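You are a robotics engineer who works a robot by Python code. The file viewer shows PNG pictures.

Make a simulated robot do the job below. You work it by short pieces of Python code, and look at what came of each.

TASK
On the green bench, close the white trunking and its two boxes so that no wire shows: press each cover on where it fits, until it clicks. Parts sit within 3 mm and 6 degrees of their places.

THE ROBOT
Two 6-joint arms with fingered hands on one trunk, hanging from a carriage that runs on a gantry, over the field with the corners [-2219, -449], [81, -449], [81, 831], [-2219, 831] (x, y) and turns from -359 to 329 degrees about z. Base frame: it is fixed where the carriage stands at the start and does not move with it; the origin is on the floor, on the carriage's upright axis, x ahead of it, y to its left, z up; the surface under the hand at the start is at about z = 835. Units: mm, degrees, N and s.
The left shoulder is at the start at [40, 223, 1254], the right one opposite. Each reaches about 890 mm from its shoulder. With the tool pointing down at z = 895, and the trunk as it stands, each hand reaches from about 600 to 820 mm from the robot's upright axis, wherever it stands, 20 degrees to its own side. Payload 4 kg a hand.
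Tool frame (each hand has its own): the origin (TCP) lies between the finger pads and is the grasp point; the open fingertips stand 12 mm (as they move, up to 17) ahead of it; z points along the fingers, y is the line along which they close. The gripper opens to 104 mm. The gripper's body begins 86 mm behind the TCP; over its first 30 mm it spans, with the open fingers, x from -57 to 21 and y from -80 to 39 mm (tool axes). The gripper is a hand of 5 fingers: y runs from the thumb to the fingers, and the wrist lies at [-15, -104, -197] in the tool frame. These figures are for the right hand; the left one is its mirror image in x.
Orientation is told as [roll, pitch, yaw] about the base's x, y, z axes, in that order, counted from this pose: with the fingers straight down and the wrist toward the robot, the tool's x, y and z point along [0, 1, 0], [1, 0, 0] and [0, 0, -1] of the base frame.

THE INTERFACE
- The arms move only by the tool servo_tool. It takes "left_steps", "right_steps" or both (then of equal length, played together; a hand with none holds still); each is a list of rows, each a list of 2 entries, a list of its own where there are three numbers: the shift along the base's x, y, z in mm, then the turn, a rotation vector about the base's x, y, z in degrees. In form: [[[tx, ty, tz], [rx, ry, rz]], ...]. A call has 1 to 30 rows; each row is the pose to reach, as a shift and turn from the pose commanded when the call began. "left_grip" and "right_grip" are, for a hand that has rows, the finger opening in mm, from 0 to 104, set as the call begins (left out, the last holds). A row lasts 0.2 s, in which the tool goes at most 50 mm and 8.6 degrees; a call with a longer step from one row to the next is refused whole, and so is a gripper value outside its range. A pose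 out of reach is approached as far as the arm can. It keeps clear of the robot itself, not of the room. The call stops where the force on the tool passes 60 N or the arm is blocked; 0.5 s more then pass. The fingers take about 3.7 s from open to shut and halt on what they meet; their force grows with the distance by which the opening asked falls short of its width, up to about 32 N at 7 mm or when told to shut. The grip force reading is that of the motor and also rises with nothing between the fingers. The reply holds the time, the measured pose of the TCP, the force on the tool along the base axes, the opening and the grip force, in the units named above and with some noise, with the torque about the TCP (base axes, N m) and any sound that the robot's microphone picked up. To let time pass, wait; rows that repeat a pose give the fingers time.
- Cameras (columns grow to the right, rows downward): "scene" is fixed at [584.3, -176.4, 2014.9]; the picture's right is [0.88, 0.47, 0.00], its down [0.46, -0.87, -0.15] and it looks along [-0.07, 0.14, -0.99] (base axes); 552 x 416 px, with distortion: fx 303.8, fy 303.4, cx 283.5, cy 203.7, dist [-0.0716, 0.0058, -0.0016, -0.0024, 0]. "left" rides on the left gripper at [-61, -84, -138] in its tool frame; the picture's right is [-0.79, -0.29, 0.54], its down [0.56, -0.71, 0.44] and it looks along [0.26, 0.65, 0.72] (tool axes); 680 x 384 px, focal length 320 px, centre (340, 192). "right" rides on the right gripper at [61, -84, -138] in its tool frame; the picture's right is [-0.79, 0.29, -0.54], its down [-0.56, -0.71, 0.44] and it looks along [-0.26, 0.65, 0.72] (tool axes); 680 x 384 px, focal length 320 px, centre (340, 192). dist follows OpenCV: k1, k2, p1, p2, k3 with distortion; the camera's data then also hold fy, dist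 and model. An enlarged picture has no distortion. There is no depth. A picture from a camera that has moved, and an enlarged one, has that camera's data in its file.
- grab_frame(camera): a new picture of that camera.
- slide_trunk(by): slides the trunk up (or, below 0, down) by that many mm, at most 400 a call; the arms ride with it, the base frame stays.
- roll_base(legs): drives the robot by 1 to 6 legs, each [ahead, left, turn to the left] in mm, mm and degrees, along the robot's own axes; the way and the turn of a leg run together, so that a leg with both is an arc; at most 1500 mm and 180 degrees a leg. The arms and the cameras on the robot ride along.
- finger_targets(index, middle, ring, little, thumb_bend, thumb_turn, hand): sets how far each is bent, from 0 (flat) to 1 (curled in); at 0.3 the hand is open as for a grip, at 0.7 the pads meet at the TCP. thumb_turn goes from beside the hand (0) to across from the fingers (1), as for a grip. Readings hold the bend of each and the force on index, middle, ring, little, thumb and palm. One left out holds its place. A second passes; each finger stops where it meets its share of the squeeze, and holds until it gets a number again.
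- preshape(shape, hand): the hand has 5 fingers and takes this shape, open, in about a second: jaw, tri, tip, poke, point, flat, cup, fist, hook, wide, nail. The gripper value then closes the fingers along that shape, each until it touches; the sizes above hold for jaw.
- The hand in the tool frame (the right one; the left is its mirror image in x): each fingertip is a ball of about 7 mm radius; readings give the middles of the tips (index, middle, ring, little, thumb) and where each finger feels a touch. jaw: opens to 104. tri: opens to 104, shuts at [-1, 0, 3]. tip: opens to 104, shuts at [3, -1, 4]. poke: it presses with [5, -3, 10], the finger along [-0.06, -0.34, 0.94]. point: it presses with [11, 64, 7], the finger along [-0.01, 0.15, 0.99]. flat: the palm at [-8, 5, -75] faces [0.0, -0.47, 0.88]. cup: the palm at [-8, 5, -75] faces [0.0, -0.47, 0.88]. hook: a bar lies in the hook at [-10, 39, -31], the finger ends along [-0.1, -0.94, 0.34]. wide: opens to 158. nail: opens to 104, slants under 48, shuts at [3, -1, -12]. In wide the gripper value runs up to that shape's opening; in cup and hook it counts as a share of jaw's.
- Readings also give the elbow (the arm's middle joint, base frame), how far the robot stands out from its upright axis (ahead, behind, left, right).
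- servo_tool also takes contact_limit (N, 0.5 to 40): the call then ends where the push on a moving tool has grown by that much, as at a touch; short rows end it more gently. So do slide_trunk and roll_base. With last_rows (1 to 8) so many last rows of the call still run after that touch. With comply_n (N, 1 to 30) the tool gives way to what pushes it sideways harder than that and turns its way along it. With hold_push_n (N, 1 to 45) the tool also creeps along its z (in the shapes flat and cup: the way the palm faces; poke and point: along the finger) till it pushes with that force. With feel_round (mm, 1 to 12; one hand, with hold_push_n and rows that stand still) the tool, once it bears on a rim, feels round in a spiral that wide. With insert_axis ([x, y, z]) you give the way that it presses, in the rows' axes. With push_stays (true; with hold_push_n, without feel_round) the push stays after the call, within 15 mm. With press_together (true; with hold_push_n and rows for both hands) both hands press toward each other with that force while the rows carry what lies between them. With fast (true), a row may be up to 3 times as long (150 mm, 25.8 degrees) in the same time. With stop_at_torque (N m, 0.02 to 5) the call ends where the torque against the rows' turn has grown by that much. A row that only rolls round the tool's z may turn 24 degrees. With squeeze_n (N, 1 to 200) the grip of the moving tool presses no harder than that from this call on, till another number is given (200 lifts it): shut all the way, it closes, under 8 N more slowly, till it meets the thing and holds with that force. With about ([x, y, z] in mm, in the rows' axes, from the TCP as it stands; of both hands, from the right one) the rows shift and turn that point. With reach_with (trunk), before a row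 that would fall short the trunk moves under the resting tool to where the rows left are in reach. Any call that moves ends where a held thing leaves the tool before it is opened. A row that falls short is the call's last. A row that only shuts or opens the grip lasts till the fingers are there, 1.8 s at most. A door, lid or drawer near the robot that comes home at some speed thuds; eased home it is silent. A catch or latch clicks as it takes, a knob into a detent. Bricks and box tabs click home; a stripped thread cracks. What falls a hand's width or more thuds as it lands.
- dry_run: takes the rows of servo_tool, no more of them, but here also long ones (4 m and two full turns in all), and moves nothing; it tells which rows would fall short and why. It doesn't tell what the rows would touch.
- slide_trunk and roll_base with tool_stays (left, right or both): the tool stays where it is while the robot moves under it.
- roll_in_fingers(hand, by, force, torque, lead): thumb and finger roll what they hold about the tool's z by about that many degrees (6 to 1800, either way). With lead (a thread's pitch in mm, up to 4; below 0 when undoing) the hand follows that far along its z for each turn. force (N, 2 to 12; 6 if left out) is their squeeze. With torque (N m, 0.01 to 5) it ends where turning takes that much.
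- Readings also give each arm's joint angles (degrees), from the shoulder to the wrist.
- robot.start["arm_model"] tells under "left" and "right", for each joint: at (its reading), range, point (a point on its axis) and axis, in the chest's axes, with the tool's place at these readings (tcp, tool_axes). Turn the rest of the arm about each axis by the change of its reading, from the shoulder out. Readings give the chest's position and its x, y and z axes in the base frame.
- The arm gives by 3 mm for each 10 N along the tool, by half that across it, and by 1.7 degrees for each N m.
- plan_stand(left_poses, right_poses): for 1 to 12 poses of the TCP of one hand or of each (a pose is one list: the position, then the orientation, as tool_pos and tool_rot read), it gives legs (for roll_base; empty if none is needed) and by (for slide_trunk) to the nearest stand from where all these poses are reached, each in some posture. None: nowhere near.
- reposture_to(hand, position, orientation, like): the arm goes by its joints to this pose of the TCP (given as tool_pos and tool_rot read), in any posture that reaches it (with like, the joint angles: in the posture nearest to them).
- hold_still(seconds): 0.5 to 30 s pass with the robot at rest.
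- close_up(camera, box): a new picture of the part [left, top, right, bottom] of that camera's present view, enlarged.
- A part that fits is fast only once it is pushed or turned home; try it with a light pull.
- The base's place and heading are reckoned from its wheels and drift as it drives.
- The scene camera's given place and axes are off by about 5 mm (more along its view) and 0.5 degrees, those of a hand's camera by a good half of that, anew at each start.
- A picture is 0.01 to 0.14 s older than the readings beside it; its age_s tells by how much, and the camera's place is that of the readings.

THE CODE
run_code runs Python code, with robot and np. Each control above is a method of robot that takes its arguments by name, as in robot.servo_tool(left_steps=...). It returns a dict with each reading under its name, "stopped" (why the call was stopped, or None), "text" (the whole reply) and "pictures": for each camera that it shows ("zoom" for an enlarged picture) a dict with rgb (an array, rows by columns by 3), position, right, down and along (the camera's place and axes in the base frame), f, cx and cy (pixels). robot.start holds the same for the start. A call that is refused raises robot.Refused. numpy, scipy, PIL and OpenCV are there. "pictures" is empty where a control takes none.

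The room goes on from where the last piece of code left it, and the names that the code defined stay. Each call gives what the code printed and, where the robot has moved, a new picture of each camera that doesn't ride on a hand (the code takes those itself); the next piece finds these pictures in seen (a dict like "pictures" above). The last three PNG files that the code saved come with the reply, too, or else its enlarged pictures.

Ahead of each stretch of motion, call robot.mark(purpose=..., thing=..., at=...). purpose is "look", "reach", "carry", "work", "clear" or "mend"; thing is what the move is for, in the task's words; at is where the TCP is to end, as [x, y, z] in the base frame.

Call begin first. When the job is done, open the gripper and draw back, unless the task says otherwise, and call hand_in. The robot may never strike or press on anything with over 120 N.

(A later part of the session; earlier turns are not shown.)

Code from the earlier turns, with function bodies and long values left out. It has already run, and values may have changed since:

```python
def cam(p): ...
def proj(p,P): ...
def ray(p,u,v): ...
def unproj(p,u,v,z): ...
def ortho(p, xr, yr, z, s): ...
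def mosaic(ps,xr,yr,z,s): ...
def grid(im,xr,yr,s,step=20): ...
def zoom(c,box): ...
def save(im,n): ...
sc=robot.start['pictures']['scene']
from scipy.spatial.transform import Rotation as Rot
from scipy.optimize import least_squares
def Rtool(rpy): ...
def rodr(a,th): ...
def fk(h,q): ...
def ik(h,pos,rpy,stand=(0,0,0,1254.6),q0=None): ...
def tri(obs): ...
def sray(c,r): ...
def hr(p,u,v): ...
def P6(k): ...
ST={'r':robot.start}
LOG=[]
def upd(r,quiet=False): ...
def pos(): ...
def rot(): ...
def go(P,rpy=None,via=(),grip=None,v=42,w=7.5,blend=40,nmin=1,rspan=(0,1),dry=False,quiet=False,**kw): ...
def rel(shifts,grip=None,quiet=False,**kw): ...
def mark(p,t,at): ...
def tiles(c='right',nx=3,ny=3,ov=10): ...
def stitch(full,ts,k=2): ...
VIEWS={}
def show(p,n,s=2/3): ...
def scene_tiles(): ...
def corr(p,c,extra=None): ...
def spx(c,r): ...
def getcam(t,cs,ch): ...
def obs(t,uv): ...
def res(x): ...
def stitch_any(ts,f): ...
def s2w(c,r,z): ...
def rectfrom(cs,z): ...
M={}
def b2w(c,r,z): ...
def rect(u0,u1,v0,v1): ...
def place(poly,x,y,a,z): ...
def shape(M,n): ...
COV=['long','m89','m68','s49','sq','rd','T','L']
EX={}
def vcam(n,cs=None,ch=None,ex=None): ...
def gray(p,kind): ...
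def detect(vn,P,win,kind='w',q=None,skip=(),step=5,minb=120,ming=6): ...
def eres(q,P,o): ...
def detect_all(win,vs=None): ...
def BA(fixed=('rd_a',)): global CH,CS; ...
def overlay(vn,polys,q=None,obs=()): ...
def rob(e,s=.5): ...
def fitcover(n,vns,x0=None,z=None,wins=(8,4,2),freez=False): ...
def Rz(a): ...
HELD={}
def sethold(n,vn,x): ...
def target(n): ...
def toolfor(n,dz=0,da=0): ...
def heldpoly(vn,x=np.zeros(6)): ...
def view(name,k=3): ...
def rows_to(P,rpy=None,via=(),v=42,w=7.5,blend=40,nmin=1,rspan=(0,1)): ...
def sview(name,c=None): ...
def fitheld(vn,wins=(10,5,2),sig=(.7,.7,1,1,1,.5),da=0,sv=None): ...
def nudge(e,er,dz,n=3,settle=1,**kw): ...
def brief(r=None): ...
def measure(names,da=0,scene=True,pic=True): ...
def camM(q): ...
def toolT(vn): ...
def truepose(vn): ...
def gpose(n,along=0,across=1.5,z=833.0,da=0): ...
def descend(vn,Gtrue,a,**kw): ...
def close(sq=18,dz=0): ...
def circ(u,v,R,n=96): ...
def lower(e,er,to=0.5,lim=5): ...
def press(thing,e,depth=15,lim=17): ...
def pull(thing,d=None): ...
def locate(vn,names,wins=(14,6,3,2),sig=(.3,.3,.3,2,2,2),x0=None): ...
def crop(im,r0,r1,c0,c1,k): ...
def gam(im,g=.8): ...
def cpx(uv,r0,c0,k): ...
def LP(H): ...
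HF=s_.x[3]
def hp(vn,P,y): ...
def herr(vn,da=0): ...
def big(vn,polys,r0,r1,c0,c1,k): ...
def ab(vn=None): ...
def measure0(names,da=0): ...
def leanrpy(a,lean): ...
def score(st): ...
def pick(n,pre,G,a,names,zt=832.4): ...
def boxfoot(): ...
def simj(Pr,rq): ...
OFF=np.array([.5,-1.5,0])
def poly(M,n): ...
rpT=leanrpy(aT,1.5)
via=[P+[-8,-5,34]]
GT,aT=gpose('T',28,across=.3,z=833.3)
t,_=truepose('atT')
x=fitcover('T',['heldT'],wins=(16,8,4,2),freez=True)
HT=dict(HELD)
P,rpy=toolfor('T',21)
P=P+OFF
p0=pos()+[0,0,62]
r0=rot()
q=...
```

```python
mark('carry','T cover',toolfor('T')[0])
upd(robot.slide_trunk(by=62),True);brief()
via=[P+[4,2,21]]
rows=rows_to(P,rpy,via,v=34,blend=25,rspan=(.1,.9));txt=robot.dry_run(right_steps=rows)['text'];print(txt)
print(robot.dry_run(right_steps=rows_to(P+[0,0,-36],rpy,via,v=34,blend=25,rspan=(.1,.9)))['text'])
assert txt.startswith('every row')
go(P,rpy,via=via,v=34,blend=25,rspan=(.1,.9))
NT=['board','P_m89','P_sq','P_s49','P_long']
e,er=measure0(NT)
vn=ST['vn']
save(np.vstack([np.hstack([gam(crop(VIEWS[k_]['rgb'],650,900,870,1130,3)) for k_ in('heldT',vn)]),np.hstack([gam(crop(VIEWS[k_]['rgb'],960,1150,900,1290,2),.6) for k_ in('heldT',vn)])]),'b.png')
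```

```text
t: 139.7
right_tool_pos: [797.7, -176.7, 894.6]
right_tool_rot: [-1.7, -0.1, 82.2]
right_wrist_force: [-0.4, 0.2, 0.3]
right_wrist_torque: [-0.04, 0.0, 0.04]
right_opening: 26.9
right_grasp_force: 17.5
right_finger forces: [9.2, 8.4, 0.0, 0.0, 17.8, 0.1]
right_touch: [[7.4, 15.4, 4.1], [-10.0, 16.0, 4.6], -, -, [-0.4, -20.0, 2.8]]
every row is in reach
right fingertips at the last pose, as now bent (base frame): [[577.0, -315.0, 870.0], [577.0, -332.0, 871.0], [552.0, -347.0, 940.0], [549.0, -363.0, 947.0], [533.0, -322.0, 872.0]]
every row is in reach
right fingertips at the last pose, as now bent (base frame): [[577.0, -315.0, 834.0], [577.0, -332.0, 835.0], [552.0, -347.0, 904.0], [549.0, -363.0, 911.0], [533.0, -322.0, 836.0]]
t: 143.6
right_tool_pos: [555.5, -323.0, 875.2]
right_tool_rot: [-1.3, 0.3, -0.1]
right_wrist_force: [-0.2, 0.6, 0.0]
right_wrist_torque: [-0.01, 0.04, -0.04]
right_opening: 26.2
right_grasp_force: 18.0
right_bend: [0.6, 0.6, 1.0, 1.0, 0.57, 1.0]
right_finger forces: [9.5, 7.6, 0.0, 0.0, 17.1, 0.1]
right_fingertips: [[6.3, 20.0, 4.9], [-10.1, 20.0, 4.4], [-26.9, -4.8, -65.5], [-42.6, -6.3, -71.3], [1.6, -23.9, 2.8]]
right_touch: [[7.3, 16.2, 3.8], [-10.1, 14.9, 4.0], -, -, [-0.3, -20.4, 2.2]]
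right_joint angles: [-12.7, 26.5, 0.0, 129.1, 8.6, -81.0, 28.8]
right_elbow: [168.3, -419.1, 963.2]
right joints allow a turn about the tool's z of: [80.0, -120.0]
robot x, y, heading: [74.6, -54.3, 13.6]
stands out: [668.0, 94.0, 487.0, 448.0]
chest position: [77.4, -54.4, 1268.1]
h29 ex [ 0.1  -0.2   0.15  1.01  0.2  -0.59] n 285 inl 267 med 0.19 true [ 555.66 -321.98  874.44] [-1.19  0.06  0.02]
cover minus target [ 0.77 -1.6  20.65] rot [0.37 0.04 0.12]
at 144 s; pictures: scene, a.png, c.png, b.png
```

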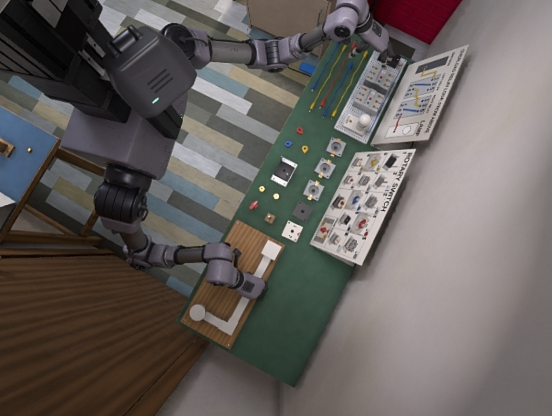

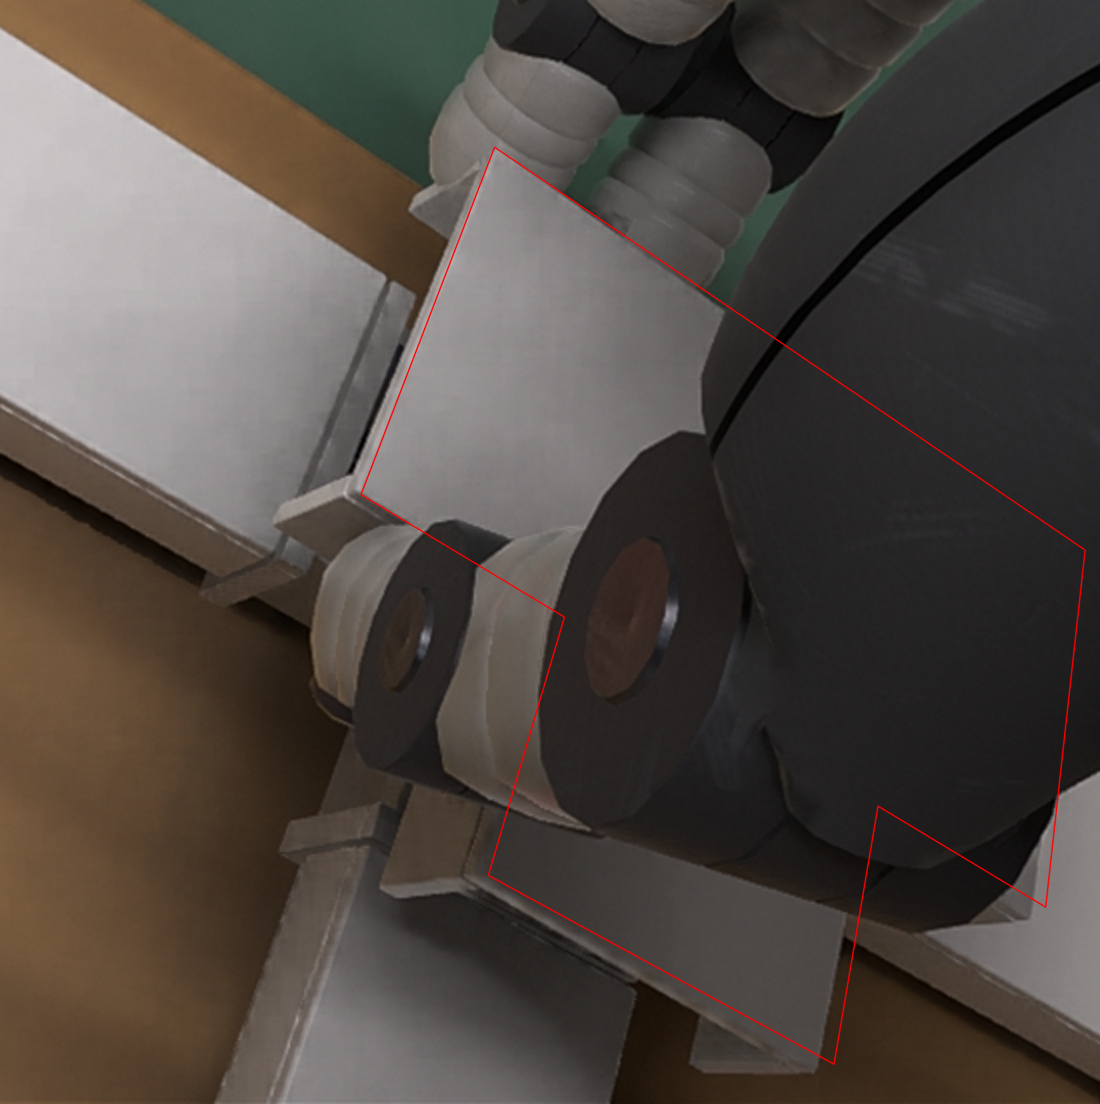

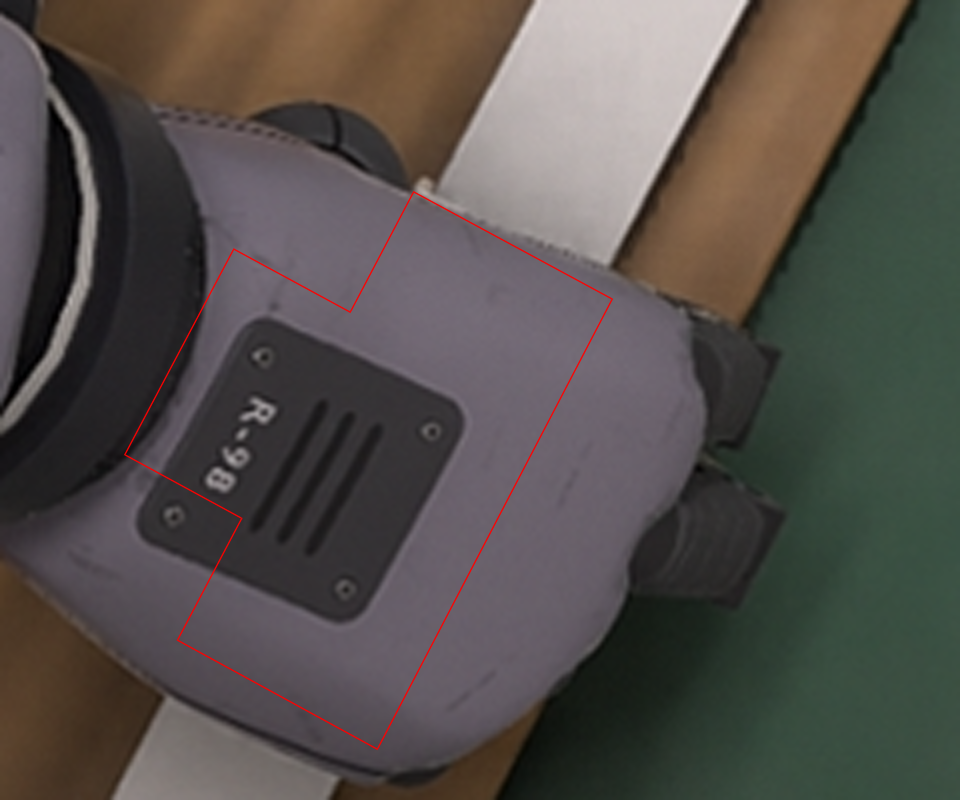

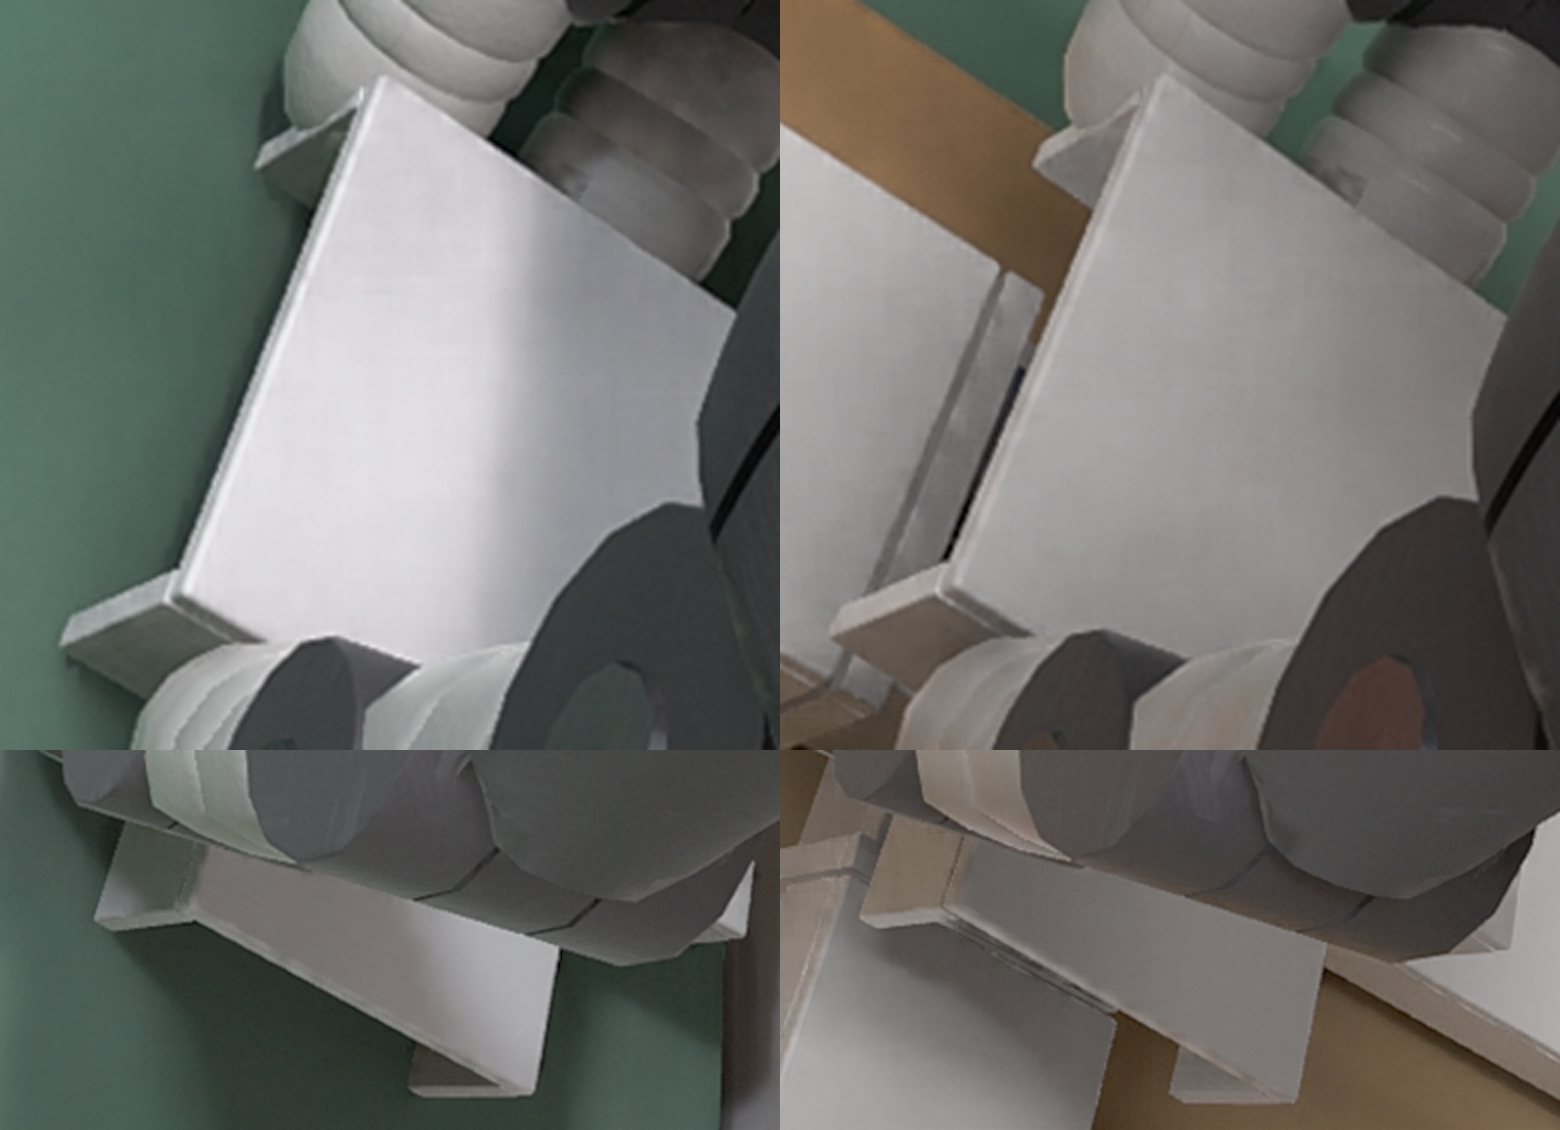

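```python
h=M['Wf']/2;A=M['A'];H=HF
TP=np.array([(h,A,0),(h-2,A,-H),(-h,A,-H),(-A,h,-H),(-A,-h+2,-H),(-A,-h,0),(-h,-A,0)])
pa=[((385,74),(384,74)),((254,168),(251,164)),((60,644),(50,633))];pb=[((94,167),(80,165)),((408,336),(389,341)),((534,341),(517,350)),((746,186),(730,197))]
U0=np.array([cpx(a_,650,870,3) for a_,b_ in pa]+[cpx(a_,960,900,2) for a_,b_ in pb]);U1=np.array([cpx(b_,650,870,3) for a_,b_ in pa]+[cpx(b_,960,900,2) for a_,b_ in pb])
HELD.update(HT);off=hp('heldT',TP,np.zeros(6))-U0;print(off.ravel())
s_=least_squares(lambda y:np.r_[(hp(vn,TP,y)-off-U1).ravel()/.4,y/[1.5,1,2,.7,1,.7]],np.zeros(6));print(s_.x,s_.fun)
HELD['R']=HELD['R']@Rot.from_rotvec(s_.x[:3],degrees=True).as_matrix();HELD['t']=HELD['t']+s_.x[3:]
ob=locate(vn,NT);print({n:np.bincount(o[:,0].astype(int)) for n,o in ob.items() if len(o)},{n:round(float(np.median(eres(vcam(vn),poly(M,n),o))),2) for n,o in ob.items() if len(o)})
e,er=herr(vn)
nudge(e,er*[.8,.8,.95],13.5,quiet=True,contact_limit=5,about=ab());brief()
e,er=measure0(NT)
```

```text
[-1.23 -1.25 -0.29  0.95 -0.41  0.5   0.1   0.75 -0.48 -0.18 -0.22  1.35 -0.42  0.31]
[ 1.01  0.09 -0.94  0.38 -0.61  0.46] [ 1.37 -1.5  -0.    0.25 -0.91  2.1  -0.47 -0.2   0.71  0.59 -0.36 -2.24 -0.11  1.09  0.67  0.09 -0.47  0.54 -0.61  0.65]
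h29 ex [ 0.1  -0.2   0.15  1.01  0.2  -0.59] n 285 inl 267 med 0.19 true [ 555.66 -321.98  874.44] [-1.19  0.06  0.02]
{'board': array([ 0, 21]), 'P_m89': array([ 0, 39,  0, 39]), 'P_sq': array([40, 40, 27, 29]), 'P_s49': array([ 0, 12]), 'P_long': array([ 0, 25,  0, 13])} {'board': 0.01, 'P_m89': -0.31, 'P_sq': 0.06, 'P_s49': 0.02, 'P_long': -0.19}
cover minus target [ 0.16 -1.23 20.19] rot [ 1.37  0.14 -0.82]
t: 144.8
right_tool_pos: [556.7, -321.6, 867.6]
right_tool_rot: [-2.5, 0.0, 0.6]
right_wrist_force: [-0.3, -0.2, 0.0]
right_wrist_torque: [-0.02, 0.01, 0.01]
right_opening: 26.2
right_grasp_force: 17.8
right_finger forces: [9.5, 7.6, 0.0, 0.1, 17.1, 0.0]
right_touch: [[6.8, 15.5, 3.6], [-9.5, 15.4, 4.5], -, -, [-0.3, -20.3, 2.8]]
h30 ex [ 0.17 -0.22  0.06  0.14  0.36 -0.93] n 283 inl 266 med 0.18 true [ 555.83 -320.93  867.26] [-2.35 -0.22  0.73]
cover minus target [ 0.65 -0.16 13.54] rot [ 0.22 -0.15 -0.11]
at 145 s; pictures: scene, a.png, c.png
```

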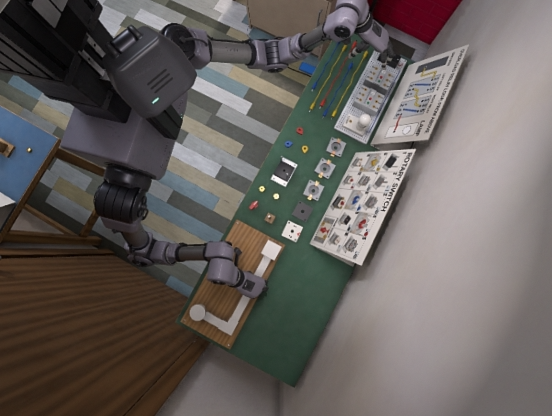

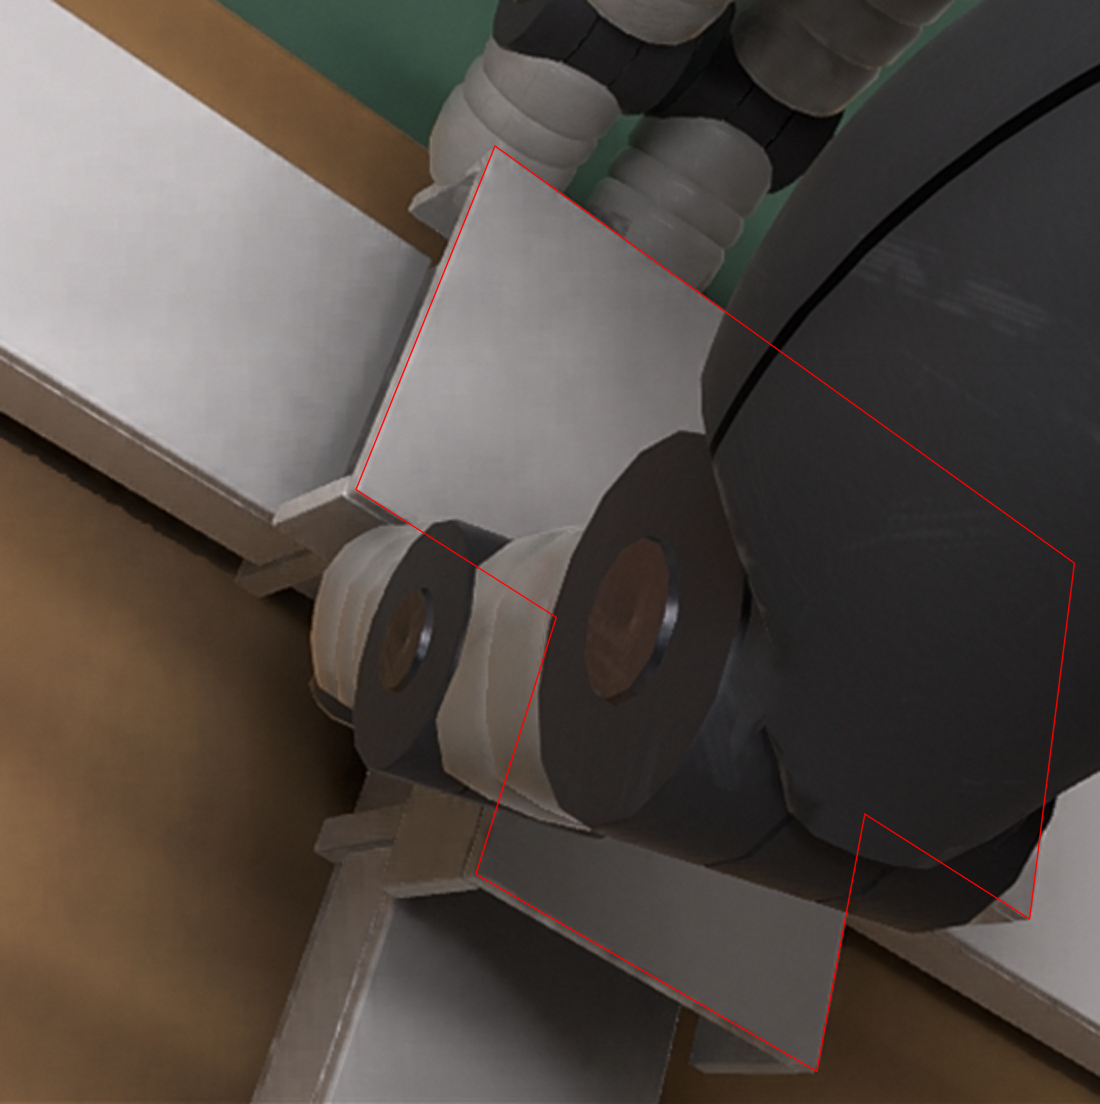

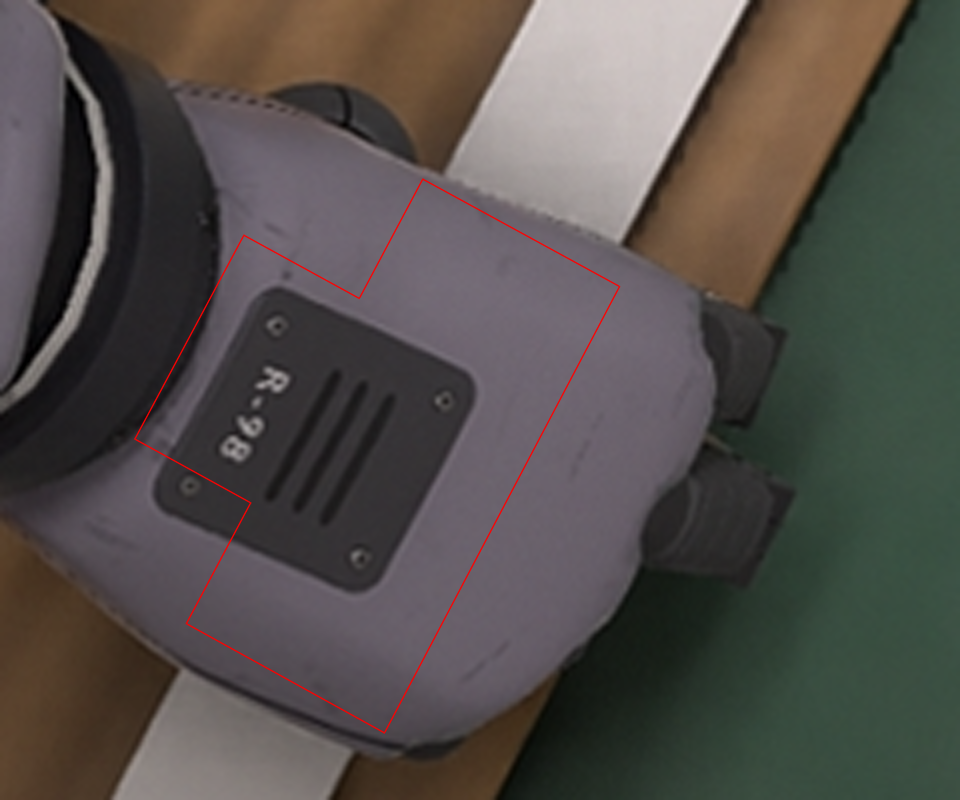

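```python
rel([[-.6,.1,-.3],[-.7,.15,-1.3,0,0,.1],[-.7,.15,-3,0,0,.1],[-.7,.15,-5.5,0,0,.1],[-.7,.15,-8,0,0,.1],[-.7,.15,-9.5,0,0,.1]],contact_limit=4,quiet=True);brief()
e,er=measure0(NT)
```

```text
t: 146.5
right_tool_pos: [554.8, -320.0, 858.1]
right_tool_rot: [-2.5, -0.1, 0.6]
right_wrist_force: [1.4, -0.9, -0.6]
right_wrist_torque: [0.0, 0.0, 0.01]
right_opening: 26.2
right_grasp_force: 17.8
right_finger forces: [9.6, 8.5, 0.1, 0.0, 17.2, 0.0]
right_touch: [[6.7, 16.1, 3.5], [-9.7, 16.6, 4.1], -, -, [0.3, -18.9, 3.4]]
h31 ex [ 0.2  -0.12  0.11  1.2   0.06  0.04] n 282 inl 261 med 0.19 true [ 555.01 -320.12  858.31] [-2.39 -0.25  0.7 ]
cover minus target [-0.18  0.65  4.62] rot [ 0.17 -0.18 -0.14]
at 147 s; pictures: scene, a.png, c.png
```

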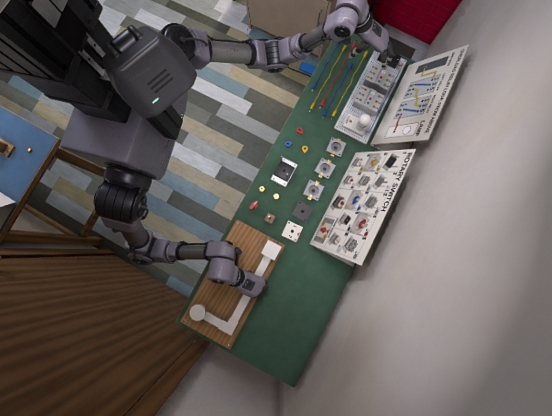

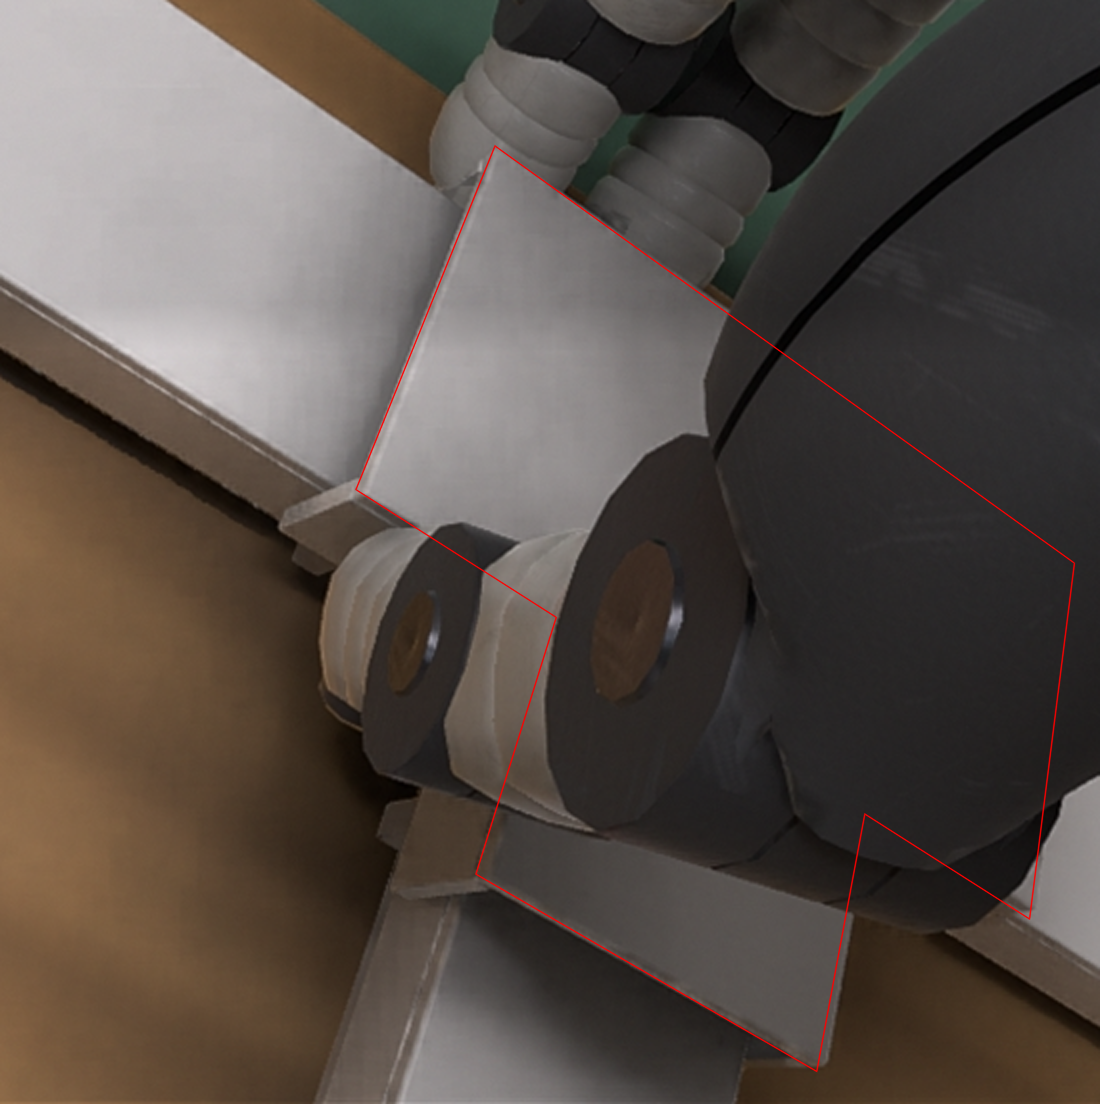

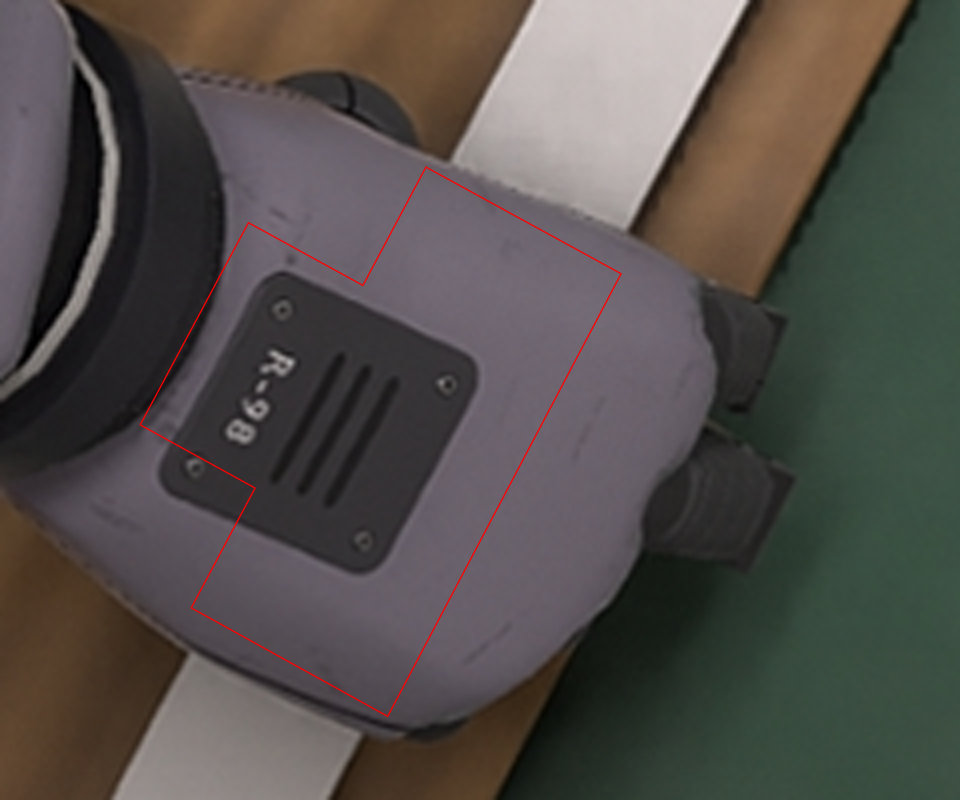

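```python
press('T cover',e)
if ST['r'].get('heard'): f=pull('T cover')
e,er=measure0(NT)
save(big(ST['vn'],[poly(M,'P_T')],600,1152,750,1300,2),'a.png')
Pf=[610,-440,985]
go(Pf,[0,0,0],via=[pos()+[0,0,50]],dry=True)
print(ik('right',Pf,[0,0,0],(77.4,-54.4,13.7,1268.1),q0=ST['r']['right_joint angles']))
```

```text
t: 148.6
right_tool_pos: [555.9, -321.8, 851.9]
right_tool_rot: [-2.5, -0.1, 0.6]
right_wrist_force: [-0.8, 0.9, 3.4]
right_wrist_torque: [-0.02, 0.03, -0.03]
right_opening: 26.6
right_grasp_force: 18.0
right_finger forces: [9.6, 8.3, 0.0, 0.0, 17.8, 0.0]
right_touch: [[7.1, 14.1, 3.9], [-9.6, 14.7, 4.7], -, -, [-0.4, -19.1, 3.8]]
heard: snap
stopped in row 8 (right hand): the force on the tool changed by as much as was asked; the commanded pose now lies on the row's line, as far along as the tool got
t: 149.5
right_tool_pos: [555.2, -320.7, 853.2]
right_tool_rot: [-2.5, 0.0, 0.6]
right_wrist_force: [1.6, -0.1, -5.6]
right_mean force: [1.11, -0.16, -4.23]
right_wrist_torque: [0.02, 0.0, 0.0]
right_opening: 26.6
right_grasp_force: 17.7
right_finger forces: [10.2, 9.0, 0.0, 0.0, 17.5, 0.0]
right_touch: [[7.5, 14.7, 4.4], [-10.0, 15.2, 4.6], -, -, [0.3, -20.2, 3.1]]
h32 ex [ 0.22 -0.18  0.19 -0.3   1.04 -0.42] n 279 inl 247 med 0.23 true [ 555.45 -320.82  852.71] [-2.39 -0.2   0.69]
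cover minus target [ 0.26 -0.04 -0.98] rot [ 0.17 -0.13 -0.15]
9 right hand would fall short: row 5, 6, 7, 8, 9 (row 5: the arm can't take that pose from this posture; short by 33.0 mm and 0.0 degrees; the last pose is in reach with the trunk moved by 100.0 mm; with reach_with the robot looks for a place from which the rows are in reach)
right fingertips at the last pose, as now bent (base frame): [[630.0, -433.0, 983.0], [630.0, -450.0, 983.0], [606.0, -467.0, 1053.0], [603.0, -483.0, 1058.0], [585.0, -441.0, 984.0]]
(array([-14.53,  79.13,   0.  , 122.2 ,  44.19, -65.2 ,  54.07]), np.float64(31.40948920290093), array([[ 152.33, -192.89, 1268.1 ],
       [ 169.08, -261.58, 1268.1 ],
       [ 188.32, -361.26, 1249.28],
       [ 261.73, -586.79, 1197.7 ],
       [ 350.51, -537.84, 1177.55],
       [ 538.23, -424.97, 1183.47],
       [ 568.01, -429.09, 1137.45]]), np.float64(21.796423611282265))
at 150 s; pictures: scene, c.png, a.png
```

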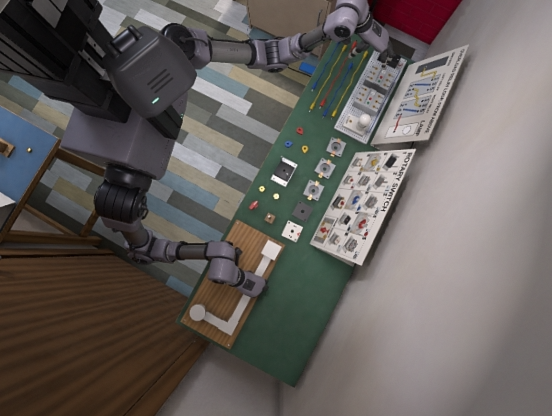

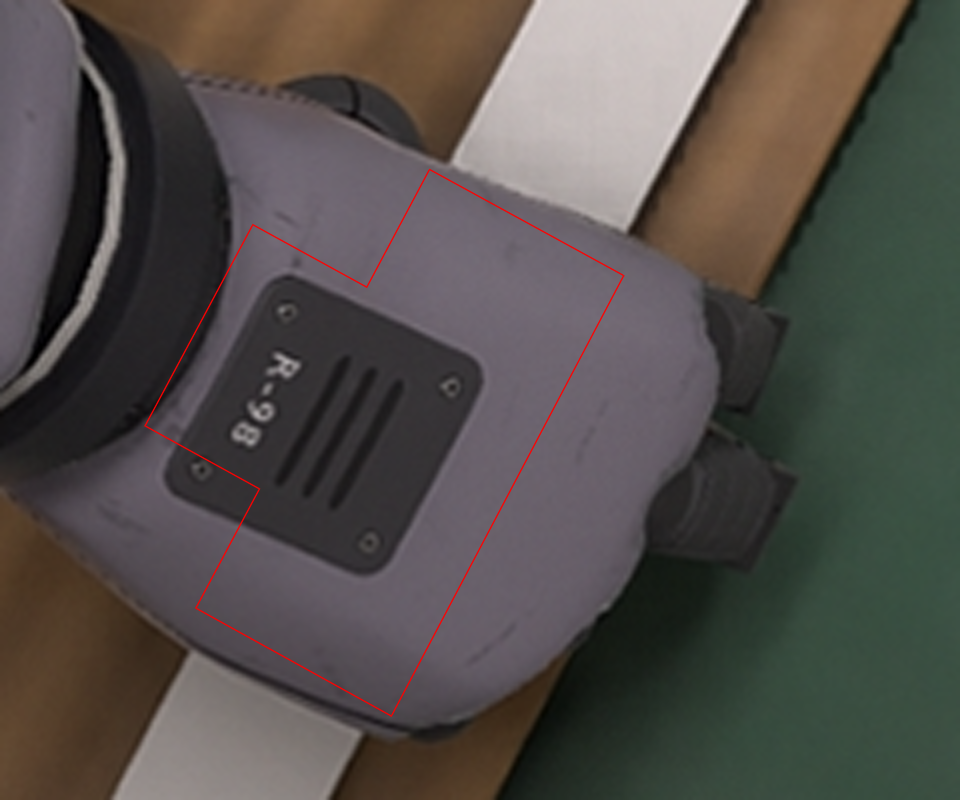

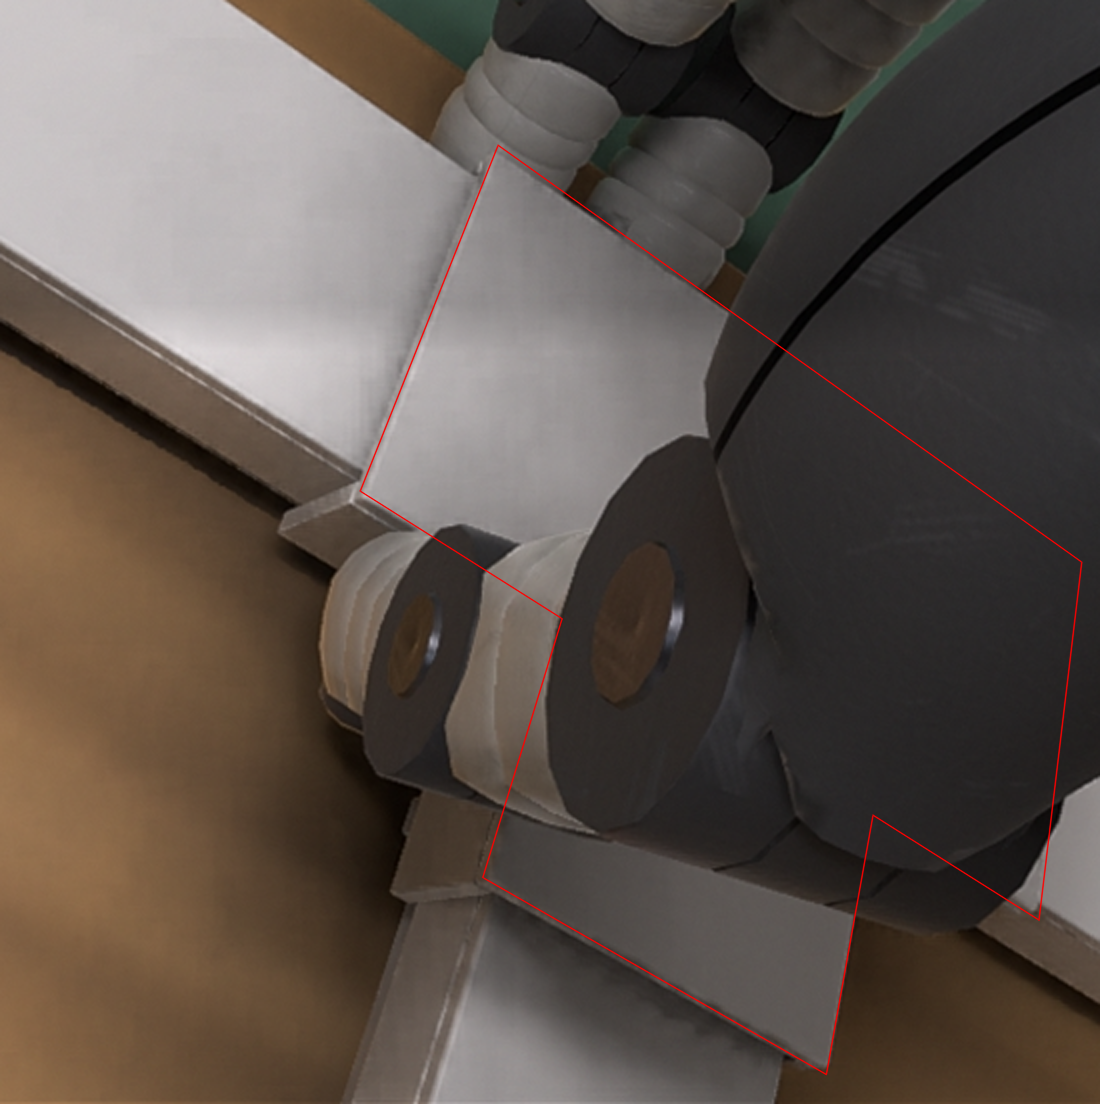

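```python
mark('clear','T cover',pos()+[0,0,170])
rel([[0,0,-2],[0,0,-1],[0,0,8],[0,0,22]],grip=70,quiet=True);brief()
upd(robot.slide_trunk(by=150))
v=view('final');locate('final',['board','P_m89','P_sq','P_s49','P_T'])
sview('sf')
for n in COV:
    c,a_=target(n);sh=shape(M,n)[0]
    vs=[v_ for v_ in('sf','final') if len(detect(v_,place(sh,c[0],c[1],a_,c[2]),3,minb=90))>8]
    if not vs: print(n,'hidden');continue
    x=fitcover(n,vs,x0=[c[0],c[1],a_],z=c[2],wins=(3,2));print('   off',x[:2]-c[:2],round(x[2]-a_,2))
show(VIEWS['final'],'a.png');save(VIEWS['sf']['rgb'][0:1050,50:1300],'b.png')
now=robot.grab_frame(camera='scene')['pictures']['scene']['rgb']
save(np.hstack([crop(sc['rgb'],30,400,170,480,2.4),crop(now,30,400,170,480,2.4)]),'c.png')
print([(l['t'],l['heard']) for l in LOG if 'heard' in l])
```

```text
t: 150.8
right_tool_pos: [555.9, -322.2, 877.6]
right_tool_rot: [-2.5, -0.1, 0.6]
right_wrist_force: [-0.7, 0.0, 1.4]
right_wrist_torque: [-0.03, -0.03, 0.01]
right_opening: 54.0
right_grasp_force: 0.0
right_finger forces: [0.0, 0.1, 0.2, 0.0, 0.0, 0.0]
t: 153.4
right_tool_pos: [557.1, -321.2, 1028.3]
right_tool_rot: [-2.5, 0.0, 0.6]
right_wrist_force: [0.6, 0.2, -0.7]
right_wrist_torque: [-0.04, 0.02, -0.06]
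right_opening: 71.3
right_grasp_force: 0.2
right_bend: [0.43, 0.43, 0.95, 0.96, 0.42, 0.99]
right_finger forces: [0.1, 0.0, 0.0, 0.0, 0.0, 0.1]
right_fingertips: [[9.2, 42.3, 3.9], [-9.7, 42.5, 3.8], [-26.1, -7.1, -56.0], [-42.5, -9.7, -62.3], [0.0, -42.7, 2.6]]
right_joint angles: [-12.2, 25.5, 0.0, 129.5, 7.4, -81.8, 27.0]
right_elbow: [169.7, -417.1, 1109.8]
robot x, y, heading: [74.6, -54.3, 13.6]
stands out: [669.0, 94.0, 487.0, 442.0]
chest position: [77.0, -55.3, 1417.3]
final ex [ 0.19 -0.58  0.   -0.41 -0.7  -0.46] n 436 inl 342 med 0.3 true [ 553.85 -322.32 1027.75] [-2.34 -0.6   0.61]
Traceback (most recent call last):
  File "code95", line 11, in <module>
    x=fitcover(n,vs,x0=[c[0],c[1],a_],z=c[2],wins=(3,2));print('   off',x[:2]-c[:2],round(x[2]-a_,2))
  File "code15", line 21, in fitcover
    x=least_squares(f,x).x
      ~~~~~~~~~~~~~^^^^^
  File "code15", line 19, in f
    f.e=np.concatenate([eres(vcam(v),place(sh,*x),o) for v,o in ob.items() if len(o)])
        ~~~~~~~~~~~~~~^^^^^^^^^^^^^^^^^^^^^^^^^^^^^^^^^^^^^^^^^^^^^^^^^^^^^^^^^^^^^^^^
ValueError: need at least one array to concatenate
at 153 s; pictures: scene, 1185_zoom.png, 1186_zoom.png, 1187_zoom.png
```

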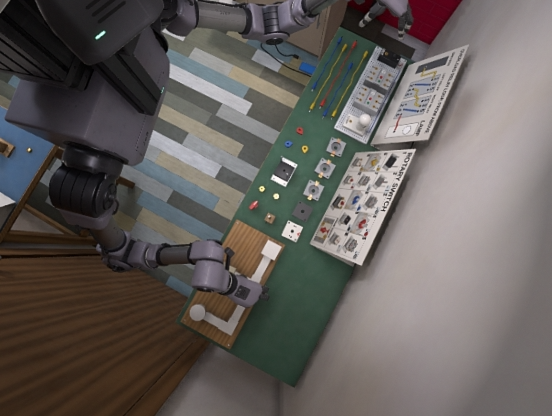

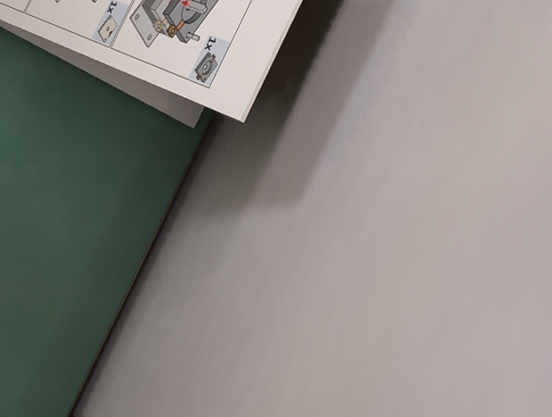

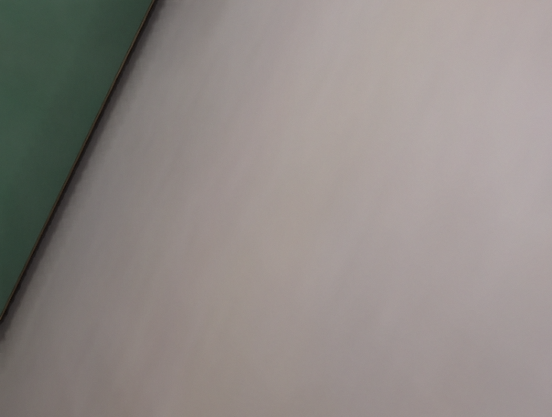

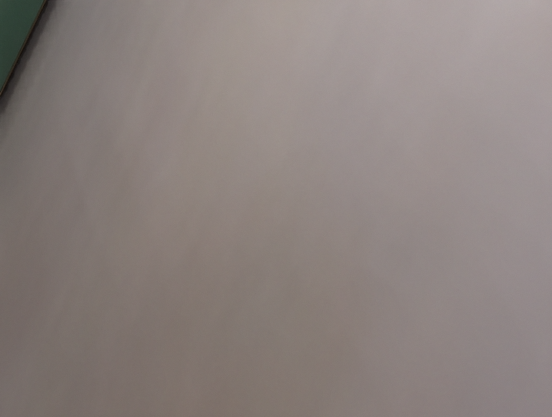

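```python
locate('final',['board','P_m89','P_sq'])
for n,vs in {'long':['s11'],'m89':['s7'],'m68':['s11'],'s49':['s11'],'sq':['sf'],'rd':['sf'],'L':['sf'],'T':['final']}.items():
    c,a_=target(n)
    try:
        x=fitcover(n,vs,x0=[c[0],c[1],a_],z=c[2],wins=(2,2));print('   off',x[:2]-c[:2],round(x[2]-a_,2))
    except Exception as ex_: print(n,ex_)
show(overlay('final',[poly(M,'P_'+n) for n in('T','sq')]),'a.png');save(overlay('sf',[poly(M,'P_'+n) for n in COV])[0:1050,50:1300],'b.png')
now=robot.grab_frame(camera='scene')['pictures']['scene']['rgb']
save(np.hstack([crop(sc['rgb'],30,400,170,480,2.4),crop(now,30,400,170,480,2.4)]),'c.png')
print([(l['t'],l['heard']) for l in LOG if 'heard' in l])
```

```text
final ex [ 0.22 -0.14  0.11  0.87 -0.95  0.09] n 272 inl 269 med 0.19 true [ 555.13 -322.57 1028.33] [-2.31 -0.16  0.71]
long [ 552.68 -439.1     0.29  854.5 ] n 77 inl 77 med 0.06
   off [-0.   -0.33] 0.16
m89 [ 552.37 -269.8     0.07  854.5 ] n 62 inl 62 med 0.04
   off [0.06 0.54] -0.05
m68 [ 485.55 -529.46   90.05  854.5 ] n 46 inl 46 med 0.06
   off [0.28 0.08] -0.08
s49 [ 494.28 -348.26   89.86  854.5 ] n 29 inl 29 med 0.04
   off [-0.57  0.02] -0.27
sq [ 552.3  -197.96   -0.12  869.53] n 68 inl 68 med 0.13
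   off [0.15 0.05] -0.25
rd [ 420.55 -529.75    0.12  869.53] n 92 inl 87 med 0.08
   off [-0.11 -0.06] -0.0
L [ 552.99 -529.36    0.04  856.8 ] n 64 inl 64 med 0.09
   off [0.11 0.03] -0.09
T [ 552.56 -348.51    0.74  856.79] n 149 inl 115 med 0.29
   off [ 0.08 -0.35] 0.62
[(16.2, 'snap'), (33.7, 'snap'), (48.1, 'snap'), (63.9, 'snap'), (80.9, 'snap'), (97.2, 'snap'), (126.3, 'snap'), (148.6, 'snap')]
at 153 s; pictures: a.png, b.png, c.png
```

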